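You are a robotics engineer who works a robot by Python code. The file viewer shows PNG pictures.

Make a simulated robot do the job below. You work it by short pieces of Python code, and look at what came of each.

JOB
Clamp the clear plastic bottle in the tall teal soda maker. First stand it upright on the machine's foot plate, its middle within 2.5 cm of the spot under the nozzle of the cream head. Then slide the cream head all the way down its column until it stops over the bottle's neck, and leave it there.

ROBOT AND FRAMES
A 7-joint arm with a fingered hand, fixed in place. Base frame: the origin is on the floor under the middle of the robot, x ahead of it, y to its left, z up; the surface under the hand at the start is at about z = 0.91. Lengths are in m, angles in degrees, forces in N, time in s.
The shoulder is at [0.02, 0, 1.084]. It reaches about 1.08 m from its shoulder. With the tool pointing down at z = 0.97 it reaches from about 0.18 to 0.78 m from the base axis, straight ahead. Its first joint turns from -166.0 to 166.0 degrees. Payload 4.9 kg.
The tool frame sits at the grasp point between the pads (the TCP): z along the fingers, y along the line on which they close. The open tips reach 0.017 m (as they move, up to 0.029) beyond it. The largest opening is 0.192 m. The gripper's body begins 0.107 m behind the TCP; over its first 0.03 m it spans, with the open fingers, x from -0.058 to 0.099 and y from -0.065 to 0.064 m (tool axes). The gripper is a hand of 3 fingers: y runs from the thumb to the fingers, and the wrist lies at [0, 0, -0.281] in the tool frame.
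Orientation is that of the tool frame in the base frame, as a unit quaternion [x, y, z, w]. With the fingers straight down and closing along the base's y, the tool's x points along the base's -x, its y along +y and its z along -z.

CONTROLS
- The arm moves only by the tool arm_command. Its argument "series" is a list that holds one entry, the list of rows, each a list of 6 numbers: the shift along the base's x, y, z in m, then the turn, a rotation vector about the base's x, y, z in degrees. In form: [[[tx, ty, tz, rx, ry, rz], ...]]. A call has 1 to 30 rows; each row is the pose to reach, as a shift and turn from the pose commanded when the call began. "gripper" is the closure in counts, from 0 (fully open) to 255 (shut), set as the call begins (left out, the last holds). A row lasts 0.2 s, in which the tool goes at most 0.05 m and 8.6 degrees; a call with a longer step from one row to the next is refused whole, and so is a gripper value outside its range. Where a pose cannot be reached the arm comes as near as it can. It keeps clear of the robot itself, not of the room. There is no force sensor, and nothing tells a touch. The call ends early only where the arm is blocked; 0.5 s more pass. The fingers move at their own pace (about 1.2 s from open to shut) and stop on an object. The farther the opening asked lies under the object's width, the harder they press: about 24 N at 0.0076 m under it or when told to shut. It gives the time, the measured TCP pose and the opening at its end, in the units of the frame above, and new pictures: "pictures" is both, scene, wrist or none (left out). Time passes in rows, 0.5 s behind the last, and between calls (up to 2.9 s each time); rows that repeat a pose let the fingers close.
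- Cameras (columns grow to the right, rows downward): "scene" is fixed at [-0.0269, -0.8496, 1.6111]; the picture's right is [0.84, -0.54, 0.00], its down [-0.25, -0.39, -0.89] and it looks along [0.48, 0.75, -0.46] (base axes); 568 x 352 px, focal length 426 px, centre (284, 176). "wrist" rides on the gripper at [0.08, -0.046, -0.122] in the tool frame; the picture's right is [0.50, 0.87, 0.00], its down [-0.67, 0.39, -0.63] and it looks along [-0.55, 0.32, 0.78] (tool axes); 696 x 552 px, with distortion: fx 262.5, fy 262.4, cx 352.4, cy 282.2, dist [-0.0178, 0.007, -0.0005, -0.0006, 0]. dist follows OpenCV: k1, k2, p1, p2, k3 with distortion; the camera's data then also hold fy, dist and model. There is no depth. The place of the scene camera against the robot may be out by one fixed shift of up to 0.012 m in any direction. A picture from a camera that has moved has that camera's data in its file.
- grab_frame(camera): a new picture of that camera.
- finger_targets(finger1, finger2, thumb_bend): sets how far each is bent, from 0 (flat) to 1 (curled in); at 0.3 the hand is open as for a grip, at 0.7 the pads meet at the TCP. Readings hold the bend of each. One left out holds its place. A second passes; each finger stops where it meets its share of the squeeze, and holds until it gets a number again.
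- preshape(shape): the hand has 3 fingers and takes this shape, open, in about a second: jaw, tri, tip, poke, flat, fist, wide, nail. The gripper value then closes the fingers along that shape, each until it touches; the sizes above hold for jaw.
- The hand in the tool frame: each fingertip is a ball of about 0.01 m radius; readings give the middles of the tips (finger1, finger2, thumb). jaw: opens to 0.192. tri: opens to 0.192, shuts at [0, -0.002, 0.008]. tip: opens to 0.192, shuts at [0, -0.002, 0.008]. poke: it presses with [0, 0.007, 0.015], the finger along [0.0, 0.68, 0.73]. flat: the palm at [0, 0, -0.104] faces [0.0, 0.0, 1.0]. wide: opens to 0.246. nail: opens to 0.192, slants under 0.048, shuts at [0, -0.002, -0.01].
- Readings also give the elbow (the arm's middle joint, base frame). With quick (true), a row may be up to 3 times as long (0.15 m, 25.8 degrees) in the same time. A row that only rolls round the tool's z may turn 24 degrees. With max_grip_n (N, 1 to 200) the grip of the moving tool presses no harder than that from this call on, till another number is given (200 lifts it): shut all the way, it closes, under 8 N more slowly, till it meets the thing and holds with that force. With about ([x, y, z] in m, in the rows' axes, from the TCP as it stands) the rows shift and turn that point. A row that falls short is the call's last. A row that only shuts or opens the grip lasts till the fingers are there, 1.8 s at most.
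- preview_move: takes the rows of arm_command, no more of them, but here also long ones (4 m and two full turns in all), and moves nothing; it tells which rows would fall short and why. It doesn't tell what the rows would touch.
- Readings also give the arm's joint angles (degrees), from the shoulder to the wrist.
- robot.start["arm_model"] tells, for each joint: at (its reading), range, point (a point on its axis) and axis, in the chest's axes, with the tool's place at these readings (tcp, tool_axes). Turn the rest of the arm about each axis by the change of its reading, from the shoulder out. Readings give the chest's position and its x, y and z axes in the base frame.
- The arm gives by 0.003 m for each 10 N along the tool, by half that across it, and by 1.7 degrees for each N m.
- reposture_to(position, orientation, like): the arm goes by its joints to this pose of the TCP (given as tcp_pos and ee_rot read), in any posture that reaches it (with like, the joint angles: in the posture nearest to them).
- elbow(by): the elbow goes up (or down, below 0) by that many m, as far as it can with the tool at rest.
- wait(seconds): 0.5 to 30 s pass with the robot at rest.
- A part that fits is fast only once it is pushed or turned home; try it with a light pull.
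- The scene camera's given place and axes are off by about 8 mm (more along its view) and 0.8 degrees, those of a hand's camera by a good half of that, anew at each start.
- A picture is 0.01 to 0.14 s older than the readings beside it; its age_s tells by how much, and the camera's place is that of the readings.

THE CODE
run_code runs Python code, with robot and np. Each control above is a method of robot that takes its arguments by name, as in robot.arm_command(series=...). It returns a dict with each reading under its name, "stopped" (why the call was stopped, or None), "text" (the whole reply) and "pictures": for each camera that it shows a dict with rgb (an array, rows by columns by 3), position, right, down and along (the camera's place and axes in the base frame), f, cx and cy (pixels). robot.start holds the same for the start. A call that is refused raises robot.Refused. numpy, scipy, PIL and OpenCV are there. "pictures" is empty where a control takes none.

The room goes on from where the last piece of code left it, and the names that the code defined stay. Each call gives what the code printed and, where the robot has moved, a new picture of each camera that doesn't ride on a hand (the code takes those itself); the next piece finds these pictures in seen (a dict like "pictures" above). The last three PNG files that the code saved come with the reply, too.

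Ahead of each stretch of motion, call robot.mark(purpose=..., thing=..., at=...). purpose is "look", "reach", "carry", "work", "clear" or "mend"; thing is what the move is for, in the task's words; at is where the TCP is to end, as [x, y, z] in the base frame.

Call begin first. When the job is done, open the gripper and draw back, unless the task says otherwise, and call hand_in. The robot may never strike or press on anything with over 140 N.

Request:
begin()

```text
The code runs in /workdir/runs/start0.
clock: 0.0
tcp_pos: [0.4221, -0.1943, 1.357]
ee_rot: [0.0, 1.0, 0.0, 0.0]
opening: 0.1919
shape: jaw
bend: [0.3, 0.3, 0.3]
fingertips: [[0.0903, 0.0531, 0.0076], [-0.0906, 0.0532, 0.0075], [-0.0001, -0.106, 0.0085]]
joint angles: [16.9, 10.9, -13.7, 70.7, 0.0, 112.0, -106.9]
elbow: [0.0838, -0.0211, 1.4417]
chest position: [0.0006, 0.0001, 1.0843]
chest axes: [[1.0, 0.0, 0.0], [0.0, 1.0, 0.0], [0.0, 0.0, 1.0]]
at 0 s; pictures: scene
```

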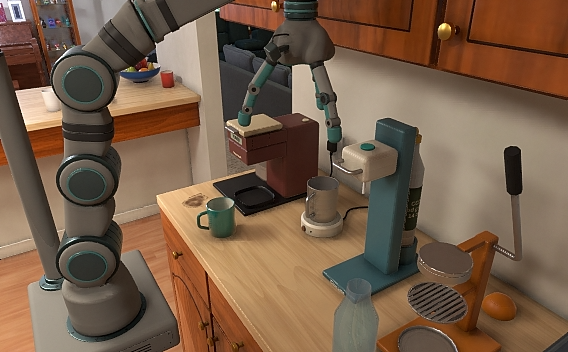

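```python
from PIL import Image
import cv2, json
print(robot.start.keys())
print(robot.start['arm_model'])
s=robot.grab_frame(camera='scene'); w=robot.grab_frame(camera='wrist')
print(s['text']); print(w['text'])
S=s['pictures']['scene']; W=w['pictures']['wrist']
print({k:v for k,v in S.items() if k!='rgb'}); print({k:v for k,v in W.items() if k!='rgb'})
Image.fromarray(S['rgb']).resize((568*3,352*3),Image.LANCZOS).save('s0.png')
Image.fromarray(W['rgb']).resize((696*2,552*2),Image.LANCZOS).save('w0.png')
```

```text
dict_keys(['stopped', 'text', 'clock', 'tcp_pos', 'ee_rot', 'opening', 'shape', 'bend', 'fingertips', 'joint angles', 'elbow', 'chest position', 'chest axes', 'pictures', 'arm_model'])
{'at': [16.85, 10.94, -13.69, 70.7, -0.01, 112.05, -106.85], 'range': [[-164.0, 164.0], [-84.0, 118.0], [-26.0, 95.0], [2.0, 147.0], [-164.0, 164.0], [-115.0, 115.0], [-172.0, 172.0]], 'point': [[0.02, 0.0, -0.1732], [0.02, 0.0, 0.0002], [0.0528, -0.01, 0.1778], [0.0824, -0.0189, 0.3604], [0.1877, -0.0508, 0.4477], [0.422, -0.1931, 0.5552], [0.422, -0.1931, 0.4852]], 'axis': [[0.0, 0.0, -1.0], [0.2899, 0.9571, 0.0], [0.2899, 0.9571, 0.0], [0.2899, 0.9571, 0.0], [0.8871, -0.2687, 0.3754], [0.2899, 0.957, -0.0001], [0.0001, -0.0001, -1.0]], 'slides': [False, False, False, False, False, False, False], 'tcp': [0.422, -0.1931, 0.2741], 'tool_axes': [[-1.0, 0.0, -0.0001], [0.0, 1.0, -0.0001], [0.0001, -0.0001, -1.0]]}
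taken
taken
{'position': array([-0.0269, -0.8496,  1.6111]), 'right': array([ 0.8423, -0.539 ,  0.    ]), 'down': array([-0.2474, -0.3866, -0.8885]), 'along': array([ 0.4789,  0.7484, -0.4589]), 'f': 426.3, 'cx': 284.0, 'cy': 176.0, 'age_s': 0.055}
{'position': array([ 0.3432, -0.2386,  1.4816]), 'right': array([-0.5007,  0.8656, -0.0017]), 'down': array([0.6702, 0.3889, 0.6321]), 'along': array([ 0.5478,  0.3154, -0.7749]), 'f': 262.5, 'cx': 352.4, 'cy': 282.2, 'fy': 262.4, 'dist': array([-0.0178,  0.007 , -0.0005, -0.0006,  0.    ]), 'model': 'radial', 'age_s': 0.042}
at 0 s; pictures: s0.png, w0.png
```

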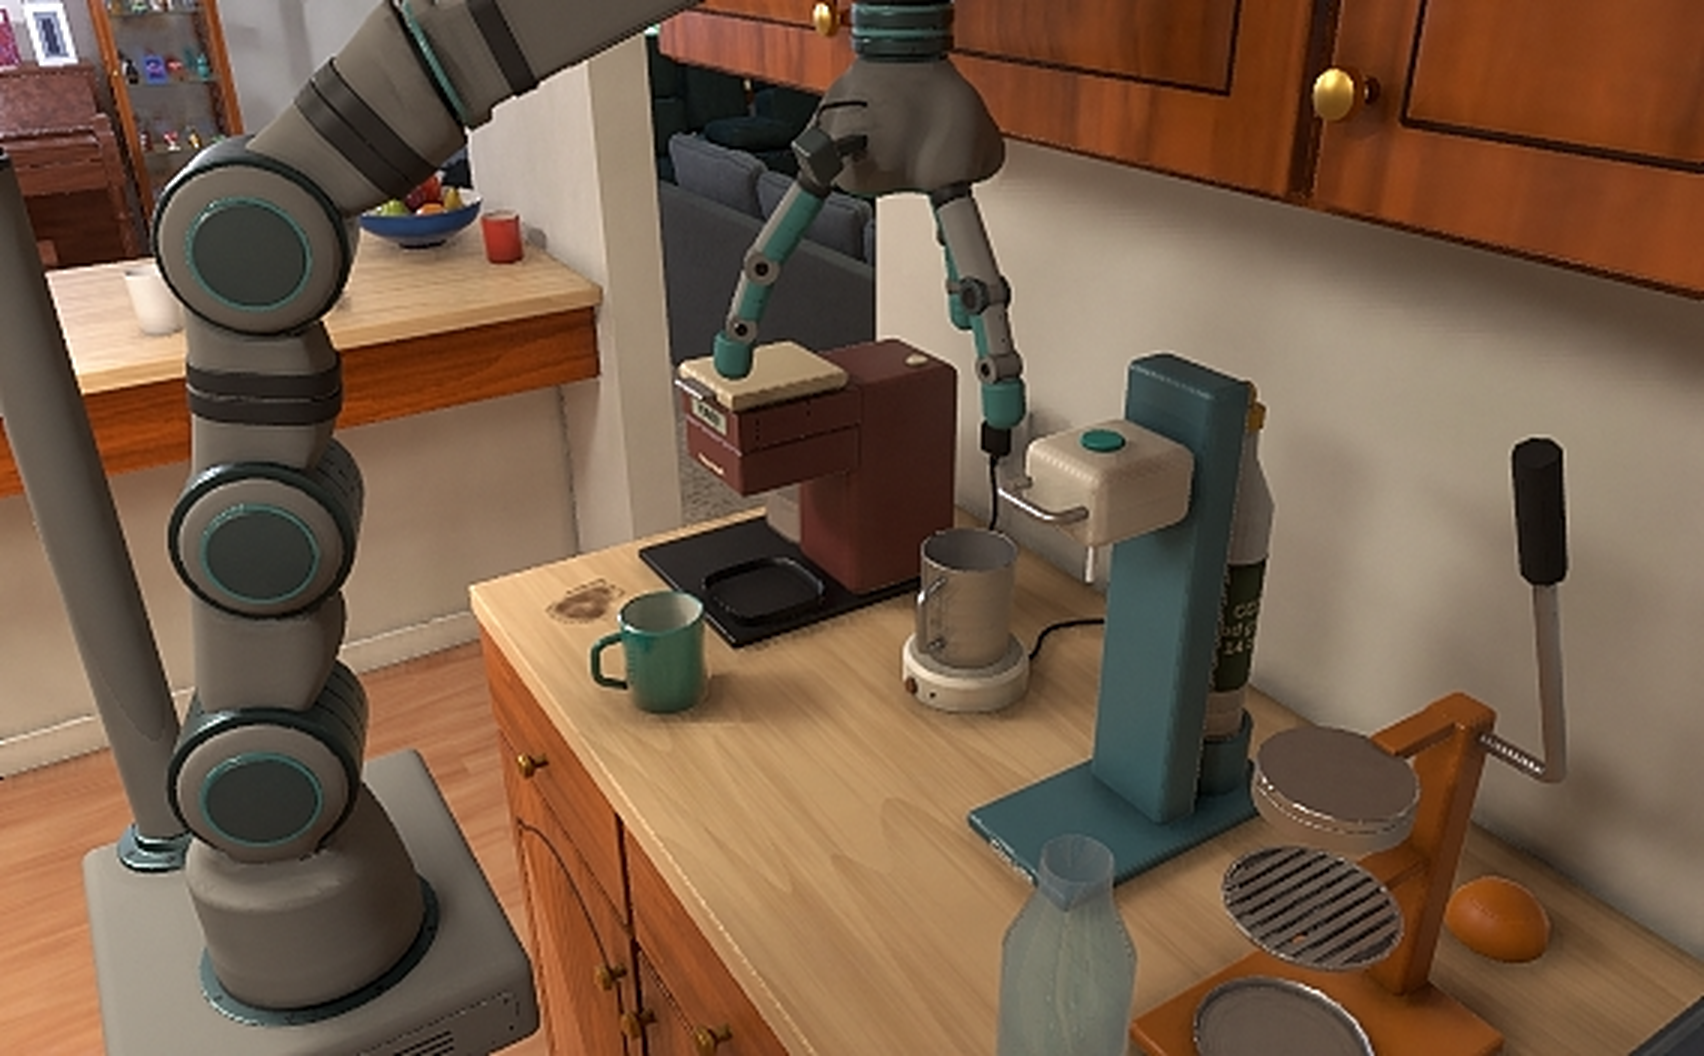

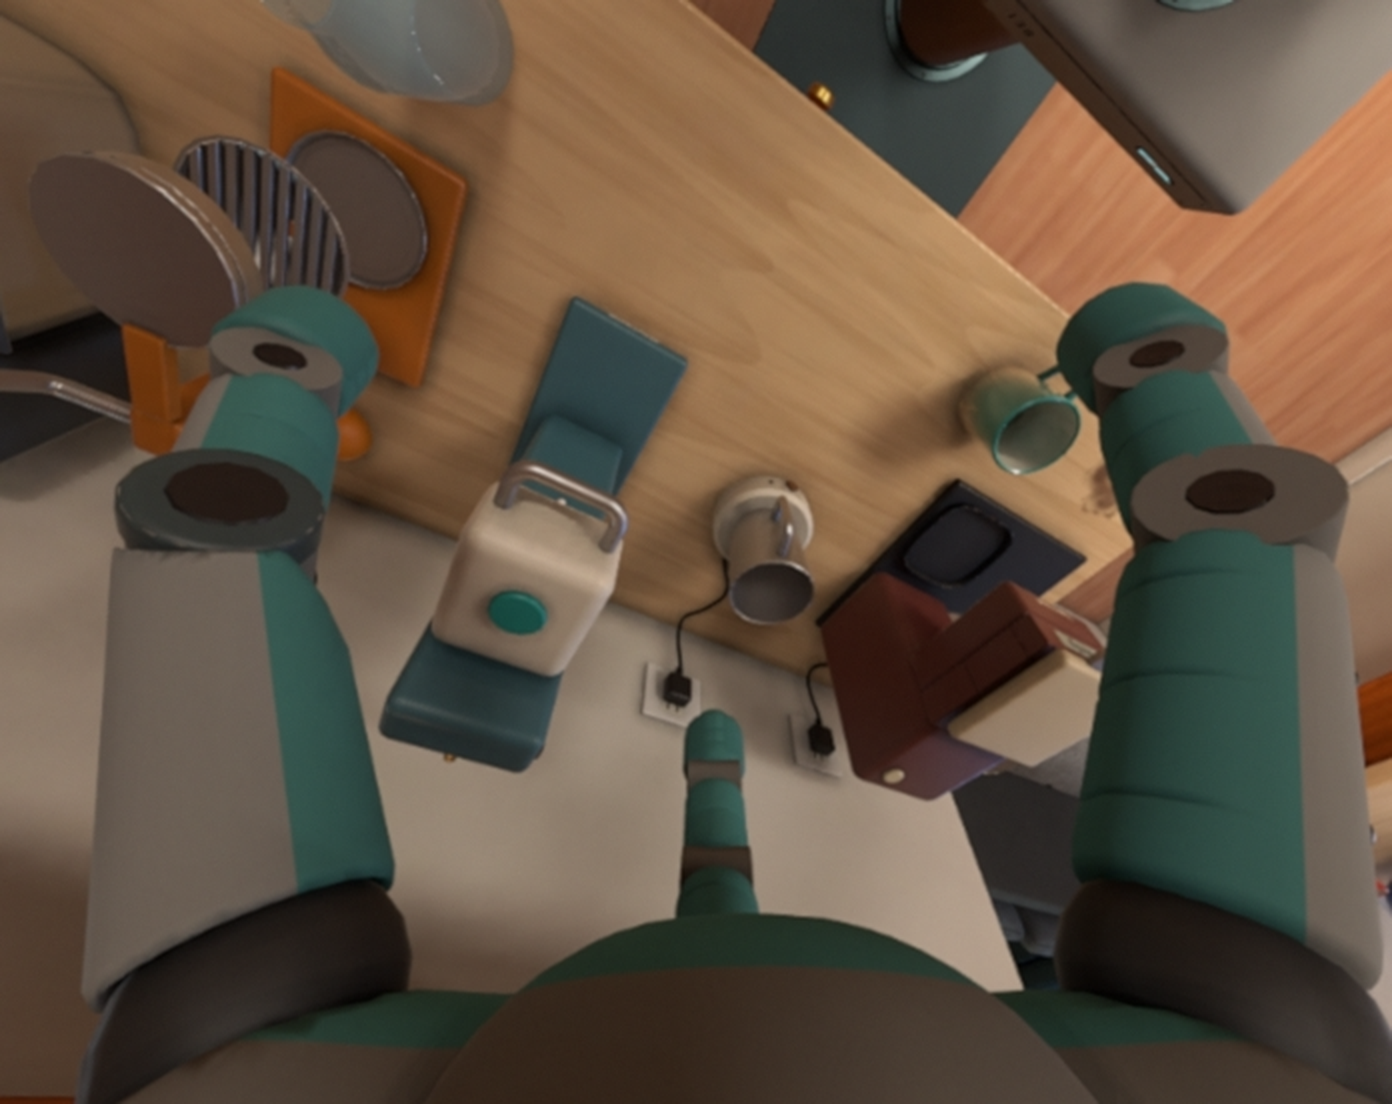

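```python
from scipy.spatial.transform import Rotation as Rot
def ray(C,u,v):
    if 'dist' in C:
        K=np.array([[C['f'],0,C['cx']],[0,C['fy'],C['cy']],[0,0,1]])
        p=cv2.undistortPoints(np.array([[[u,v]]],float),K,np.array(C['dist']))[0,0]
    else: p=[(u-C['cx'])/C['f'],(v-C['cy'])/C['f']]
    d=p[0]*C['right']+p[1]*C['down']+C['along']
    return np.array(C['position']),d/np.linalg.norm(d)
def onz(C,u,v,z):
    o,d=ray(C,u,v); return o+d*(z-o[2])/d[2]
def proj(C,P):
    P=np.atleast_2d(P)-C['position']
    q=np.c_[P@C['right'],P@C['down'],P@C['along']]
    if 'dist' in C:
        K=np.array([[C['f'],0,C['cx']],[0,C['fy'],C['cy']],[0,0,1]])
        return cv2.projectPoints(q,np.zeros(3),np.zeros(3),K,np.array(C['dist']))[0][:,0]
    return np.c_[C['cx']+C['f']*q[:,0]/q[:,2],C['cy']+C['f']*q[:,1]/q[:,2]]
def tri(*obs):
    A=np.zeros((3,3));b=np.zeros(3);R=[]
    for C,u,v in obs:
        o,d=ray(C,u,v);M=np.eye(3)-np.outer(d,d);A+=M;b+=M@o;R.append((o,M))
    P=np.linalg.solve(A,b)
    return P.round(4),[round(float(np.linalg.norm(M@(P-o))),4) for o,M in R]
from PIL import ImageDraw
def crop(C,x0,y0,x1,y1,k,name,step=10,pts=None):
    im=Image.fromarray(C['rgb']).crop((x0,y0,x1,y1)).resize(((x1-x0)*k,(y1-y0)*k),Image.BICUBIC)
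    d=ImageDraw.Draw(im)
    for x in range((x0//step+1)*step,x1,step):
        X=(x-x0+.5)*k; d.line([X,0,X,8],fill='yellow'); d.text((X+2,8),str(x),fill='yellow')
    for y in range((y0//step+1)*step,y1,step):
        Y=(y-y0+.5)*k; d.line([0,Y,8,Y],fill='yellow'); d.text((10,Y-4),str(y),fill='yellow')
    if pts is not None:
        for u,v in pts:
            X=(u-x0+.5)*k;Y=(v-y0+.5)*k; d.ellipse([X-2,Y-2,X+2,Y+2],fill='red')
    im.save(name)
crop(S,310,105,440,215,9,'a.png')
crop(S,310,235,440,352,9,'b.png')
crop(W,175,135,360,395,5,'c.png')
```

```text
at 0 s; pictures: a.png, b.png, c.png
```

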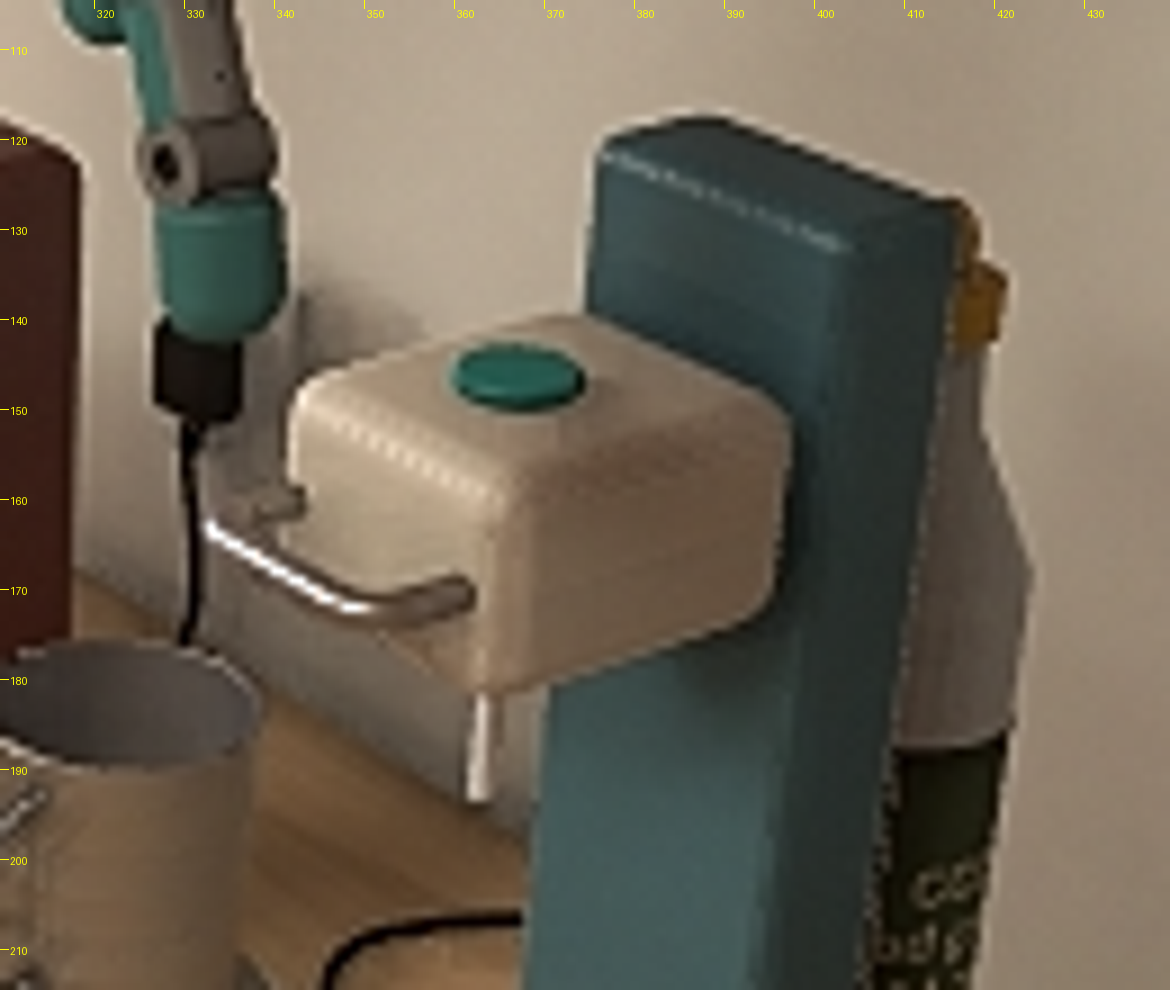

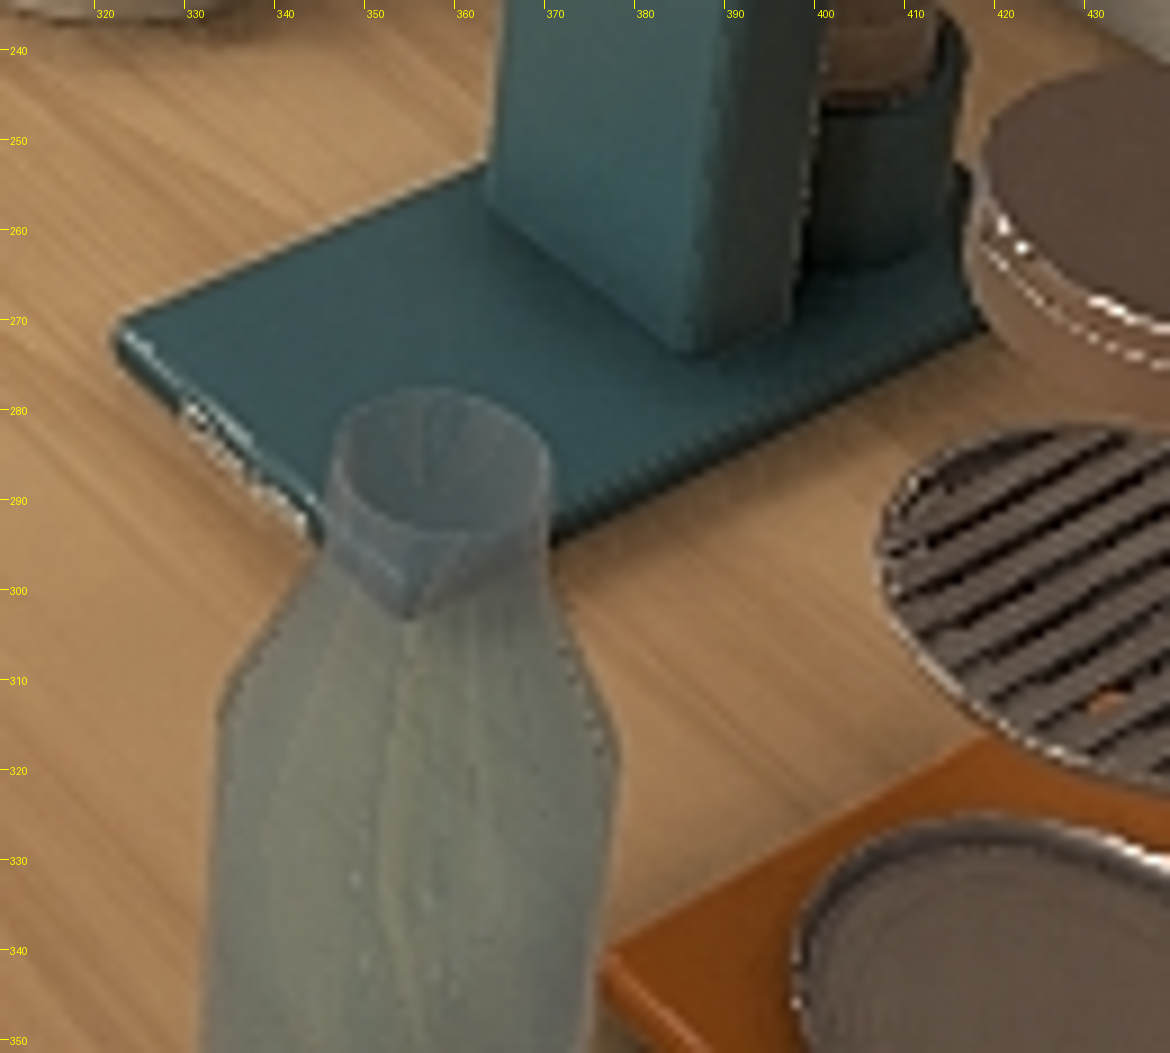

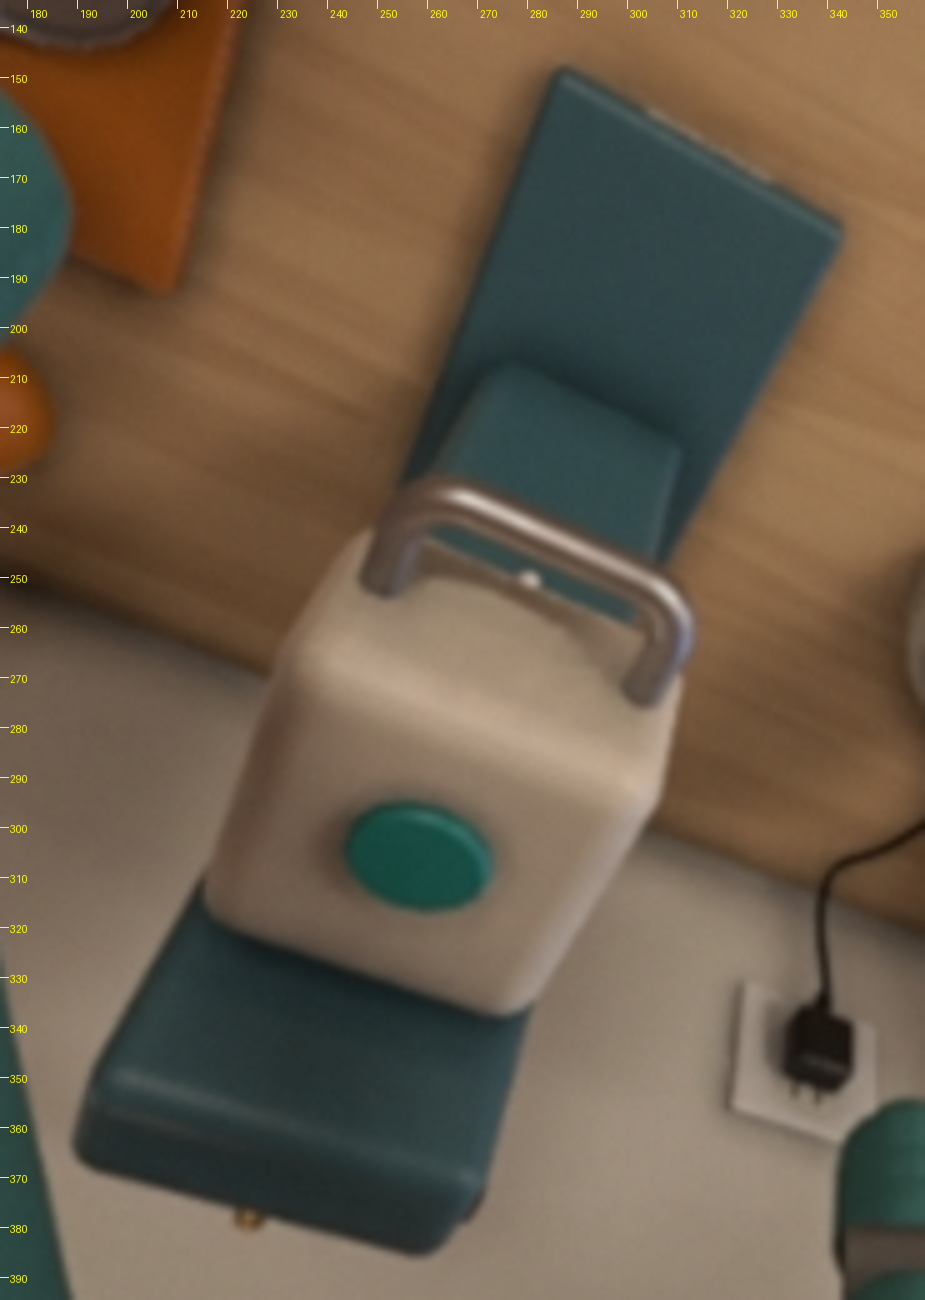

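```python
pairs={
'button':((367,146),(258.3,306.5)),
'nozzle tip':((362.5,193),(280.5,250.5)),
'plate FL(+y)':((322.7,270.7),(343,181)),
'plate FR(-y)':((355,300),(286.5,149.5)),
'col FL':((363.7,257.5),(310.5,223.5)),
'col FR':((386.5,273.5),(274,206)),
'handle root -y':((360.8,170.3),(251.5,250)),
'handle root +y':((342.3,160),(303,272)),
'handle mid':((340.5,167.5),(286,241.5)),
'col top FL':((377,121.5),(268,371)),
'col top FR':((403.5,131.5),(195,350)),
'brass':((415,127.5),(224,378)),
'press base corner':((376.5,341),(233,92)),
'mug top':((220.7,203.7),(518,216.5)),
'frother top':((323,183),(385.5,296)),
'coffee button':((305.5,119.5),(447,388.5)),
'mat corner':((246,214),(479.5,240.5)),
'mat corner2':((213.3,184),(542.5,280)),
'orange':((499,306),(172,217)),
}
for k,(a,b) in pairs.items(): print(k,tri((S,*a),(W,*b)))
for n,p in zip(['f1','f2','th'],robot.start['fingertips']):
    P=np.array(robot.start['tcp_pos'])+Rot.from_quat(robot.start['ee_rot']).apply(p)
    print(n,P,proj(S,P),proj(W,P))
crop(W,110,0,290,90,7,'a.png')
crop(S,220,80,360,160,8,'b.png',pts=[proj(S,np.array(robot.start['tcp_pos'])+Rot.from_quat(robot.start['ee_rot']).apply(p))[0] for p in robot.start['fingertips']])
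```

```text
button (array([ 0.5948, -0.2239,  1.2451]), [0.0065, 0.0065])
nozzle tip (array([ 0.5927, -0.2244,  1.1244]), [0.0035, 0.0035])
plate FL(+y) (array([ 0.5294, -0.1609,  0.8759]), [0.0043, 0.0043])
plate FR(-y) (array([ 0.5274, -0.2942,  0.8821]), [0.0017, 0.0017])
col FL (array([ 0.6597, -0.1796,  0.8768]), [0.0011, 0.0011])
col FR (array([ 0.6522, -0.2734,  0.8918]), [0.0003, 0.0003])
handle root -y (array([ 0.5484, -0.2582,  1.2099]), [0.004, 0.004])
handle root +y (array([ 0.5532, -0.1904,  1.2049]), [0.0028, 0.0028])
handle mid (array([ 0.5178, -0.2266,  1.2103]), [0.0025, 0.0025])
col top FL (array([ 0.6638, -0.179 ,  1.2786]), [0.01, 0.01])
col top FR (array([ 0.6524, -0.27  ,  1.2862]), [0.0098, 0.0098])
brass (array([ 0.7412, -0.2253,  1.2631]), [0.0099, 0.0099])
press base corner (array([ 0.4825, -0.4148,  0.887 ]), [0.001, 0.001])
mug top (array([0.3869, 0.169 , 0.968 ]), [0.0153, 0.0153])
frother top (array([0.6883, 0.053 , 0.9941]), [0.0033, 0.0033])
coffee button (array([0.8769, 0.4147, 1.0522]), [0.0029, 0.0029])
mat corner (array([0.4937, 0.2238, 0.8641]), [0.0163, 0.0163])
mat corner2 (array([0.4925, 0.4821, 0.8656]), [0.0199, 0.0199])
orange (array([ 0.8158, -0.4861,  0.8717]), [0.0025, 0.0025])
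f1 [ 0.3318 -0.1412  1.3494] [[242.67145625 108.53740036]] [[537.19985848 172.88847345]]
f2 [ 0.5127 -0.1411  1.3495] [[318.06987251  93.91566788]] [[352.0980778  361.02389575]]
th [ 0.4222 -0.3003  1.3485] [[330.93281233 124.53264365]] [[162.05260662 168.95196844]]
at 0 s; pictures: a.png, b.png
```

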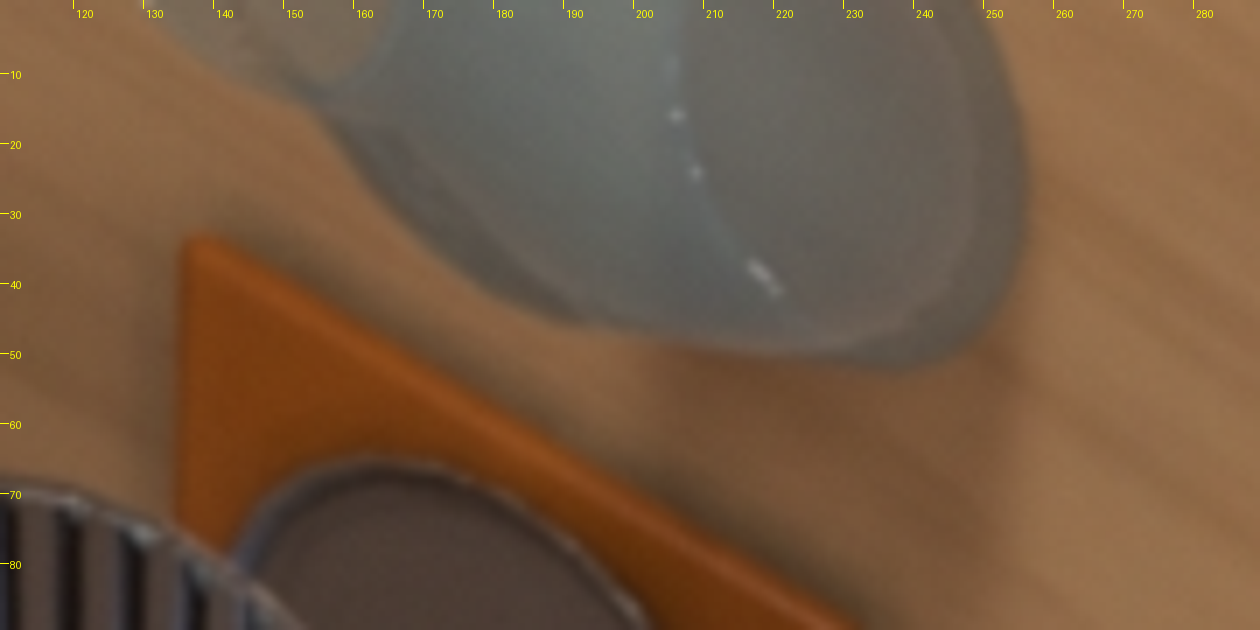

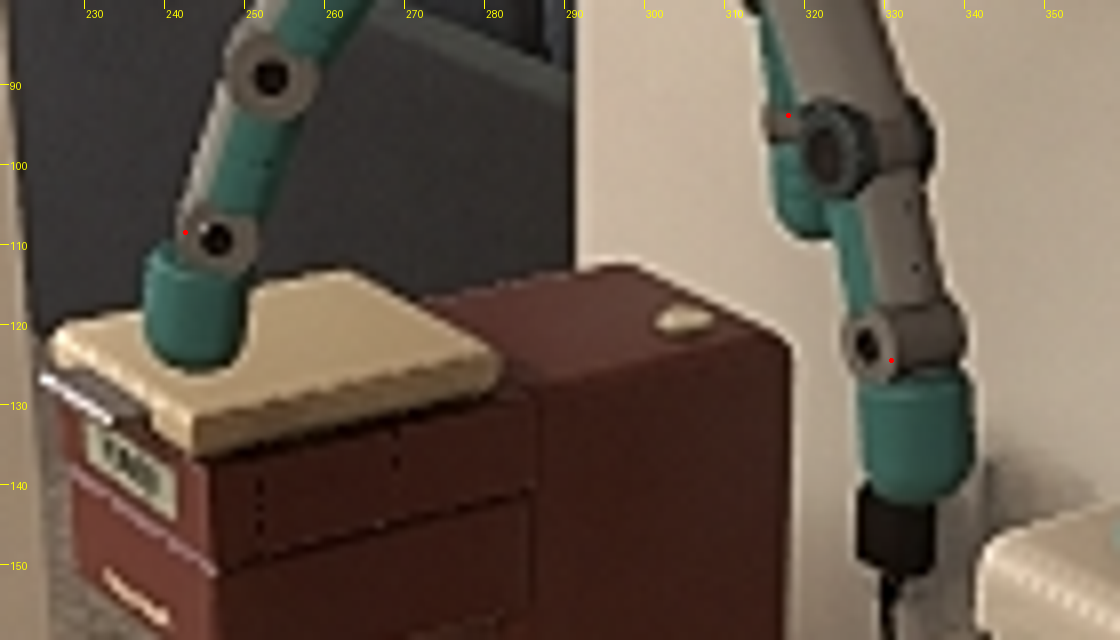

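```python
crop(S,45,40,135,345,5,'a.png')
crop(W,90,130,380,420,4,'b.png',step=20,pts=[proj(W,np.array(robot.start['tcp_pos'])+Rot.from_quat(robot.start['ee_rot']).apply(p))[0] for p in robot.start['fingertips']])
crop(W,460,120,696,320,5,'c.png',step=20,pts=[proj(W,np.array(robot.start['tcp_pos'])+Rot.from_quat(robot.start['ee_rot']).apply(p))[0] for p in robot.start['fingertips']])
```

```text
at 0 s; pictures: a.png, b.png, c.png
```

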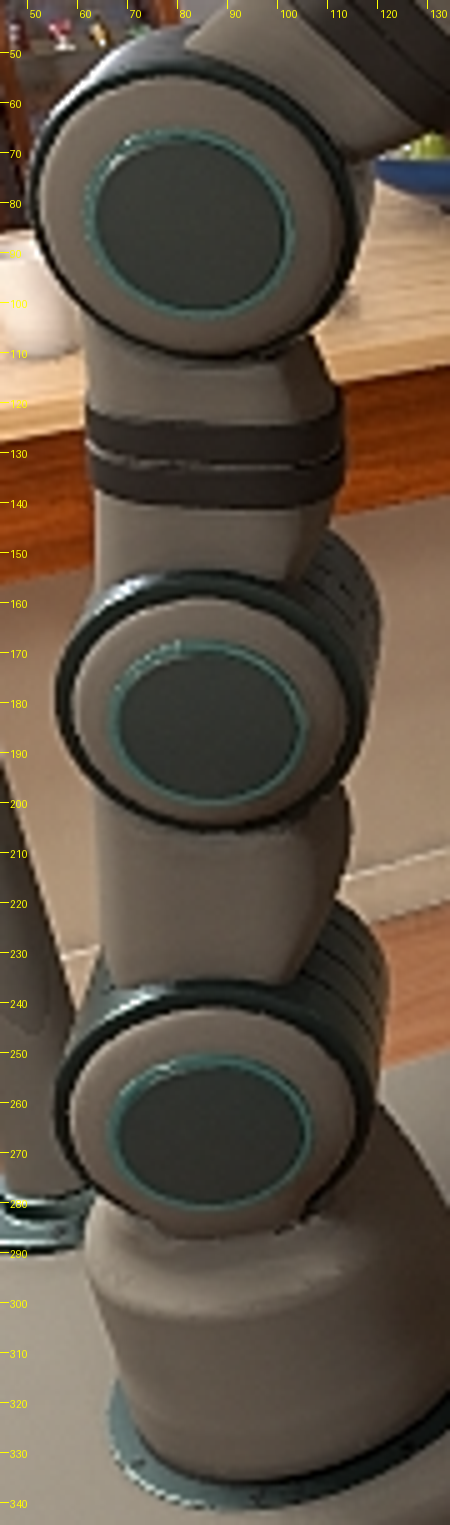

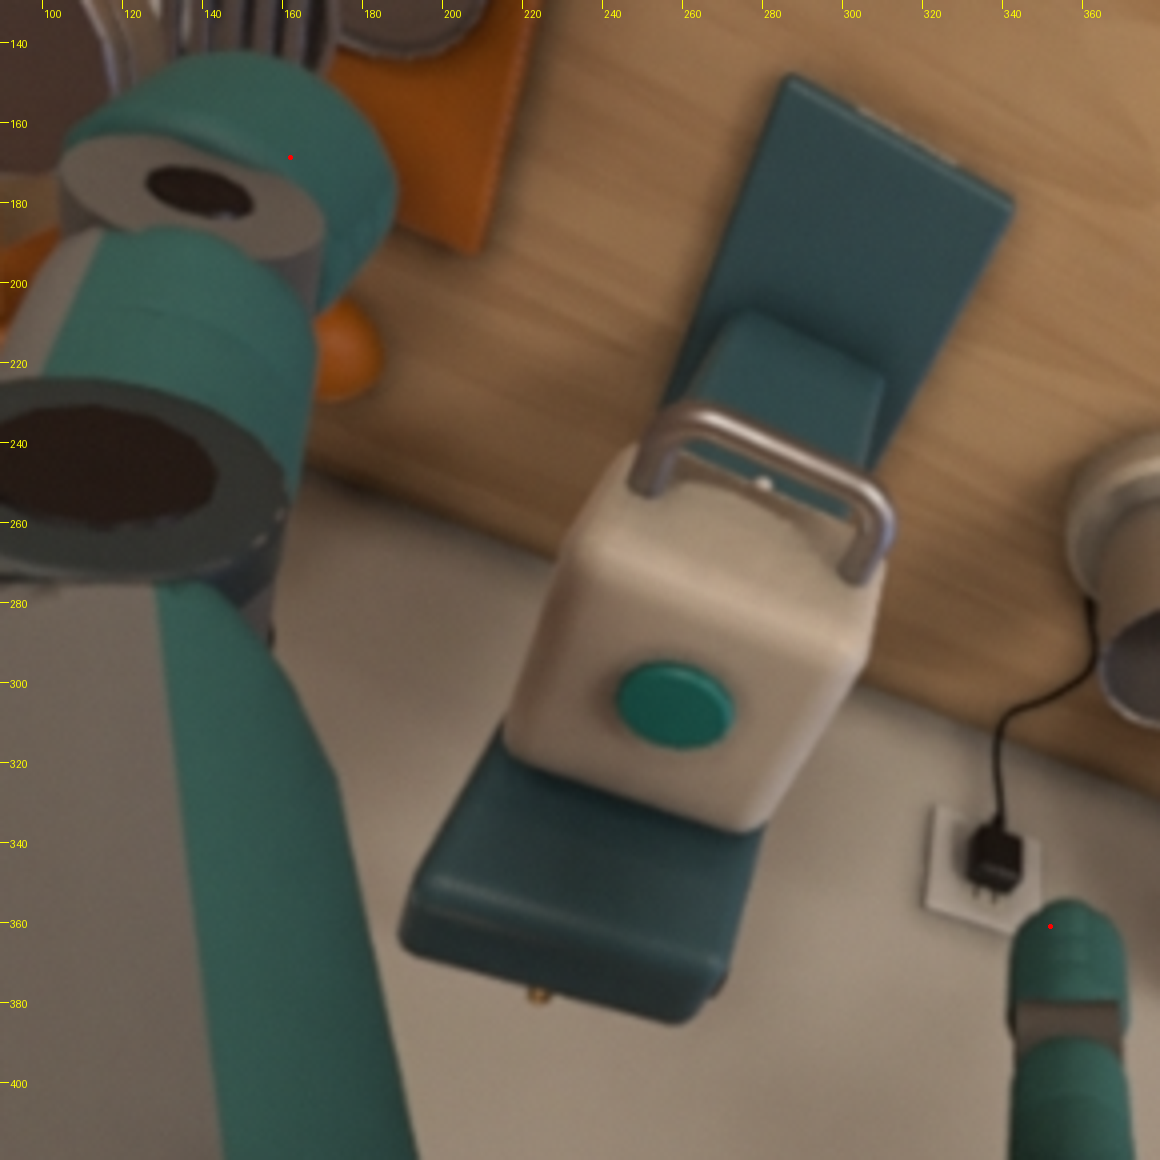

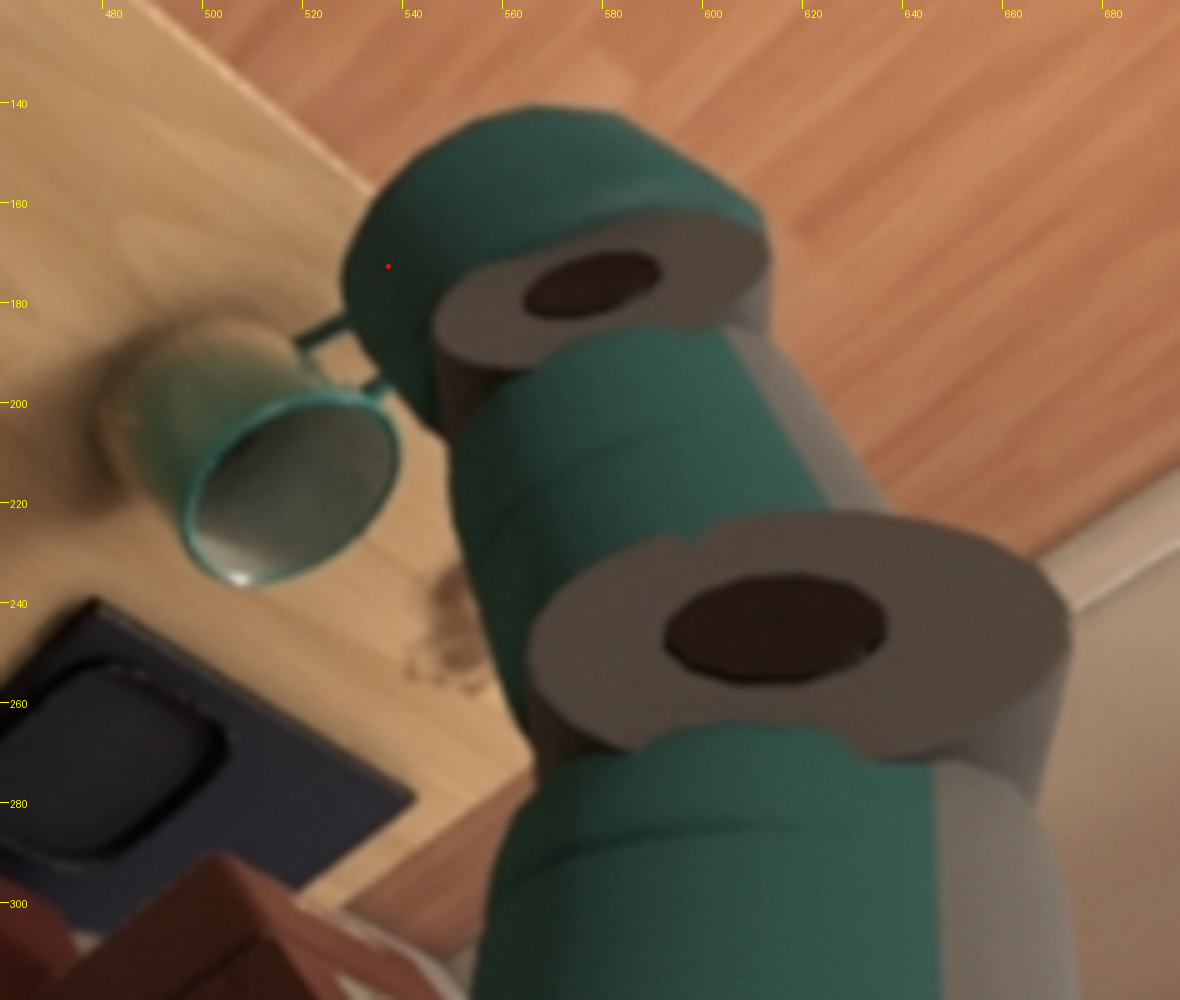

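```python
from scipy.optimize import least_squares
def adjS(C,p):
    R=Rot.from_rotvec(np.radians(p[3:6])); D=dict(C)
    D['position']=np.array(C['position'])+p[:3]
    for k in('right','down','along'): D[k]=R.apply(C[k])
    return D
def adjW(C,p):
    M=np.c_[C['right'],C['down'],C['along']]; D=dict(C)
    D['position']=np.array(C['position'])+M@p[:3]
    M2=M@Rot.from_rotvec(np.radians(p[3:6])).as_matrix()
    D['right'],D['down'],D['along']=M2.T
    return D
tips0=[np.array(robot.start['tcp_pos'])+Rot.from_quat(robot.start['ee_rot']).apply(p) for p in robot.start['fingertips']]
ax=np.array([0.2899,0.9571,0]); ch=np.array([0.0006,0.0001,1.0843])
caps=[(np.array([0.02,0,0.0002])+ch,(86.7,265.8)),(np.array([0.0528,-0.01,0.1778])+ch,(86,183.7)),(np.array([0.0824,-0.0189,0.3604])+ch,(82.5,84.3))]
tipobs=[(243.8,119.8),(321,103.9),(334.2,136)]
names=[k for k in pairs if k not in('col top FL','col top FR','orange','brass')]
def res(x):
    Sa=adjS(S,x[:6]);Wa=adjW(W,x[6:12]);r=[]
    r+=list(x[:3]/0.009)+list(x[3:6]/0.6)+list(x[6:9]/0.004)+list(x[9:12]/0.4)
    for P,o in zip(tips0,tipobs): r+=list((proj(Sa,P)[0]-o)/0.8)
    for i,(P,o) in enumerate(caps): r+=list((proj(Sa,P-ax*(x[12]+x[13+i]))[0]-o)/0.7); r.append(x[13+i]/0.004)
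    Pts=x[16:].reshape(-1,3)
    for k,P in zip(names,Pts):
        r+=list((proj(Sa,P)[0]-pairs[k][0])/0.8)+list((proj(Wa,P)[0]-pairs[k][1])/0.8)
    d=dict(zip(names,Pts))
    r.append((d['plate FL(+y)'][2]-d['plate FR(-y)'][2])/0.002)
    r.append((d['plate FL(+y)'][2]-d['col FL'][2])/0.003)
    r.append((d['plate FL(+y)'][2]-d['col FR'][2])/0.003)
    r.append((d['mat corner'][2]-d['mat corner2'][2])/0.002)
    r.append((d['handle root -y'][2]-d['handle root +y'][2])/0.002)
    r.append((d['mat corner'][2]-0.914)/0.008)
    return np.array(r)
x0=np.r_[np.zeros(12),0.06,0,0,0,np.array([tri((S,*pairs[k][0]),(W,*pairs[k][1]))[0] for k in names]).ravel()]
sol=least_squares(res,x0,loss='soft_l1')
x=sol.x; np.set_printoptions(precision=4,suppress=True,linewidth=160)
print(x[:16]); print(sol.fun.round(1))
for k,P in zip(names,x[16:].reshape(-1,3)): print(k,P)
pS=x[:6].copy();pW=x[6:12].copy()
Sa=adjS(S,pS);Wa=adjW(W,pW)
```

```text
[ 0.0033  0.0008  0.0115  0.7863  0.0198  0.4422 -0.0015 -0.0027  0.0056  0.0871 -0.4923  0.2236  0.0638  0.0014 -0.0015  0.0001]
[ 0.4  0.1  1.3  1.3  0.   0.7 -0.4 -0.7  1.4  0.2 -1.2  0.6  2.7  0.  -0.   0.5 -0.6 -0.1  0.1 -0.2  0.3  0.2  0.3 -0.4 -0.4 -0.3  0.   0.1 -0.1  0.  -0.1
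  0.6 -0.4  0.3 -0.3 -0.1 -0.6 -0.2 -0.2  0.  -0.8 -0.1 -0.3  0.2  0.3  0.2  0.1  0.5  1.   0.7  0.2 -0.2 -0.  -0.1  0.1 -0.1  0.2 -0.   0.1  0.  -0.   0.
 -0.   0.  -0.   0.  -0.  -0.3 -0.1 -0.2  0.  -0.3  0.1 -0.2  0.1 -0.2  0.1 -0.1  0.1 -1.4  0.2 -0.6  0.3  0.2 -0.2  0.1 -0.2  0.6 -0.3 -2.1  0.1 -0.1  0.2]
button [ 0.5713 -0.2304  1.271 ]
nozzle tip [ 0.5708 -0.2307  1.1576]
plate FL(+y) [ 0.5125 -0.1707  0.9228]
plate FR(-y) [ 0.5138 -0.2941  0.9217]
col FL [ 0.6338 -0.1894  0.9237]
col FR [ 0.6319 -0.2753  0.9291]
handle root -y [ 0.5304 -0.2603  1.2363]
handle root +y [ 0.53   -0.2007  1.2366]
handle mid [ 0.5    -0.2318  1.2393]
press base corner [ 0.4745 -0.4081  0.9167]
mug top [0.3792 0.1413 1.0072]
frother top [0.6398 0.0062 1.0584]
coffee button [0.7225 0.2156 1.1719]
mat corner [0.4759 0.1862 0.9159]
mat corner2 [0.4768 0.4304 0.9158]
at 0 s; pictures: none, as the robot has not moved
```

```python
for z in (1.08,1.10,1.11,1.12,1.13,1.14): 
    P=onz(Sa,358.5,285.5,z); print(z,P,proj(Wa,P),proj(Wa,[P[0],P[1],0.91]), 'neck d',np.linalg.norm(onz(Sa,346.5,285.5,z)-onz(Sa,370.5,285.5,z)))
pts=np.array([onz(Wa,u,v,0.912) for u,v in[(249.5,0),(254,11),(256.3,25),(254.5,39),(249,48),(240,52.5),(231,52)]]);print(pts)
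f=least_squares(lambda c:np.hypot(pts[:,0]-c[0],pts[:,1]-c[1])-c[2],[0.38,-0.4,0.04]);print(f.x,f.fun)
for k,(u,v) in dict(edge1=(157,196),edge2=(215,283),edge3=(265,350)).items(): print(k,onz(Sa,u,v,0.91))
print(onz(Wa,345,0,.91),onz(Wa,530,155,.91))
print('press corners',onz(Wa,137,34,.922),onz(Wa,233,92,.922),onz(Wa,208,192,.922))
print('press top',tri((Sa,445.5,257),(Wa,70,124)), 'grate',tri((Sa,438,302),(Wa,130,117)))
print('cab knob',[ (x_,ray(Sa,444,31)[0]+ray(Sa,444,31)[1]*(x_+0.0236)/ray(Sa,444,31)[1][0]) for x_ in (0.5,0.55,0.6,0.65)])
print('wall', onz(Wa,170,248,.91),onz(Wa,360,320,.91))
```

```text
1.08 [ 0.4219 -0.3948  1.08  ] [[204.8029  59.518 ]] [[250.2575  62.8079]] neck d 0.04486625571253151
1.1 [ 0.4055 -0.4115  1.1   ] [[182.3471  30.4696]] [[242.8367  44.6331]] neck d 0.043212612756051705
1.11 [ 0.3973 -0.4199  1.11  ] [[169.0404  13.2351]] [[238.9248  35.0567]] neck d 0.04238579127781181
1.12 [ 0.3891 -0.4282  1.12  ] [[153.919   -6.3734]] [[234.8657  25.1237]] neck d 0.04155896979957191
1.13 [ 0.3809 -0.4366  1.13  ] [[136.4979 -29.0007]] [[230.648   14.8072]] neck d 0.04073214832133211
1.14 [ 0.3727 -0.445   1.14  ] [[116.0627 -55.5995]] [[226.2589   4.0764]] neck d 0.03990532684309218
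[[ 0.3512 -0.4151  0.912 ]
 [ 0.3592 -0.406   0.912 ]
 [ 0.3724 -0.3986  0.912 ]
 [ 0.3895 -0.3965  0.912 ]
 [ 0.4044 -0.4011  0.912 ]
 [ 0.4171 -0.4124  0.912 ]
 [ 0.4237 -0.4253  0.912 ]]
[ 0.3852 -0.4364  0.04  ] [ 0.0001 -0.     -0.0002  0.0001  0.0001 -0.0001  0.    ]
edge1 [0.2818 0.4634 0.91  ]
edge2 [ 0.2676 -0.0531  0.91  ]
edge3 [ 0.2703 -0.298   0.91  ]
[ 0.2809 -0.2918  0.91  ] [0.2854 0.1313 0.91  ]
press corners [ 0.4732 -0.5537  0.922 ] [ 0.4733 -0.4065  0.922 ] [ 0.6757 -0.4106  0.922 ]
press top (array([ 0.5364, -0.4835,  1.1542]), [0.0022, 0.0022]) grate (array([ 0.5419, -0.4855,  1.0509]), [0.0009, 0.0009])
cab knob [(0.5, array([ 0.5   , -0.4375,  1.5342])), (0.55, array([ 0.55  , -0.3982,  1.5257])), (0.6, array([ 0.6   , -0.3589,  1.5173])), (0.65, array([ 0.65  , -0.3197,  1.5088]))]
wall [ 0.88   -0.4716  0.91  ] [0.8684 0.0813 0.91  ]
at 0 s; pictures: none, as the robot has not moved
```

```python
AM=robot.start['arm_model']
def fk(q,full=False):
    R=np.eye(3);t=np.zeros(3);pts=[]
    for a,p,q0,qi in zip(AM['axis'],AM['point'],AM['at'],q):
        a=np.array(a)/np.linalg.norm(a);p=np.array(p)
        pts.append(R@p+t+ch)
        Ri=Rot.from_rotvec(a*np.radians(qi-q0)).as_matrix()
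        t=t+R@(p-Ri@p);R=R@Ri
    P=R@np.array(AM['tcp'])+t+ch; M=R@np.array(AM['tool_axes']).T
    return (P,Rot.from_matrix(M),np.array(pts)) if full else (P,Rot.from_matrix(M))
lo,hi=np.array(AM['range']).T
def ik(P,R,q0,w=0.002):
    def r(q):
        p,m=fk(q); return np.r_[(p-P)*100,(m*R.inv()).as_rotvec()*30,w*(q-q0)]
    s=least_squares(r,np.clip(q0,lo+.1,hi-.1),bounds=(lo,hi)); return s.x,np.abs(s.fun[:6]).max()
def side(yaw,pitch,roll=0):
    # tool z along yaw, pitched down; roll 0 = tool x up
    R0=Rot.from_matrix(np.array([[0,0,1],[0,-1,0],[1,0,0]]).T)
    return Rot.from_euler('z',yaw,degrees=True)*Rot.from_euler('y',pitch,degrees=True)*R0*Rot.from_euler('z',roll,degrees=True)
# bottle outline overlay
def outline(C,c,prof,n=60):
    a=np.linspace(0,2*np.pi,n); return np.vstack([proj(C,np.c_[c[0]+r*np.cos(a),c[1]+r*np.sin(a),np.full(n,z)]) for r,z in prof])
c=(0.385,-0.434); prof=[(0.04,0.912),(0.04,1.055),(0.0205,1.103),(0.0205,1.125)]
crop(S,320,265,400,352,10,'a.png',pts=outline(Sa,c,prof))
crop(W,110,0,290,90,7,'b.png',pts=outline(Wa,c,prof))
for yaw in(-50,-40,-30):
  for back,z in((0,1.0),(0.07,1.03)):
    R=side(yaw,6); P=np.array([0.385,-0.434,z])-R.apply([0,-0.032,back]); P[2]=z
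    q,e=ik(P,R,np.array([48,0,40,110,0,-60,90.])); print(yaw,back,P,q.round(0),round(e,3),fk(q,True)[2][[3,5]].ravel())
for yaw in (-20,-10,0):
    R=side(yaw,6); P=np.array([0.571,-0.231,1.012])-R.apply([0,-0.032,0])
    q,e=ik(P,R,np.array([28,0,40,110,0,-60,90.])); print(yaw,P,q.round(0),round(e,3),fk(q,True)[2][[3,5]].ravel())
```

```text
-50 0 [ 0.3605 -0.4546  1.    ] [ 43. -12.  40. 128.   8. -60.  87.] 0.0 [ 0.0817 -0.0565  1.4025  0.1808 -0.2404  1.0294]
-50 0.07 [ 0.3157 -0.4012  1.03  ] [ 41. -24.  33. 144.  11. -57.  85.] 0.0 [ 0.0158  0.0042  1.422   0.1361 -0.1871  1.0594]
-40 0 [ 0.3644 -0.4585  1.    ] [ 53. -11.  41. 128. -14. -63.  95.] 0.0 [ 0.0757 -0.072   1.399   0.1503 -0.2788  1.0294]
-40 0.07 [ 0.3111 -0.4138  1.03  ] [ 57. -22.  35. 143. -19. -61.  98.] 0.0 [ 0.0263 -0.0086  1.4194  0.097  -0.2341  1.0594]
-30 0 [ 0.369  -0.4617  1.    ] [ 62.  -7.  40. 126. -35. -66. 102.] 0.001 [ 0.0715 -0.0967  1.394   0.1269 -0.3219  1.0294]
-30 0.07 [ 0.3087 -0.4269  1.03  ] [ 71. -16.  36. 139. -45. -68. 106.] 0.001 [ 0.0352 -0.0434  1.4158  0.0666 -0.2871  1.0594]
-20 [ 0.5601 -0.2611  1.012 ] [ 19. -10.  39. 124.   2. -57.  89.] 0.0 [ 0.108  -0.0294  1.4007  0.2974 -0.1654  1.0414]
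-10 [ 0.5654 -0.2625  1.012 ] [ 28.  -8.  40. 123. -20. -60.  98.] 0.0 [ 0.1121 -0.048   1.3967  0.2901 -0.2139  1.0414]
0 [ 0.571 -0.263  1.012] [ 36.  -4.  39. 121. -41. -65. 106.] 0.001 [ 0.1206 -0.0733  1.3906  0.2914 -0.263   1.0414]
at 0 s; pictures: a.png, b.png
```

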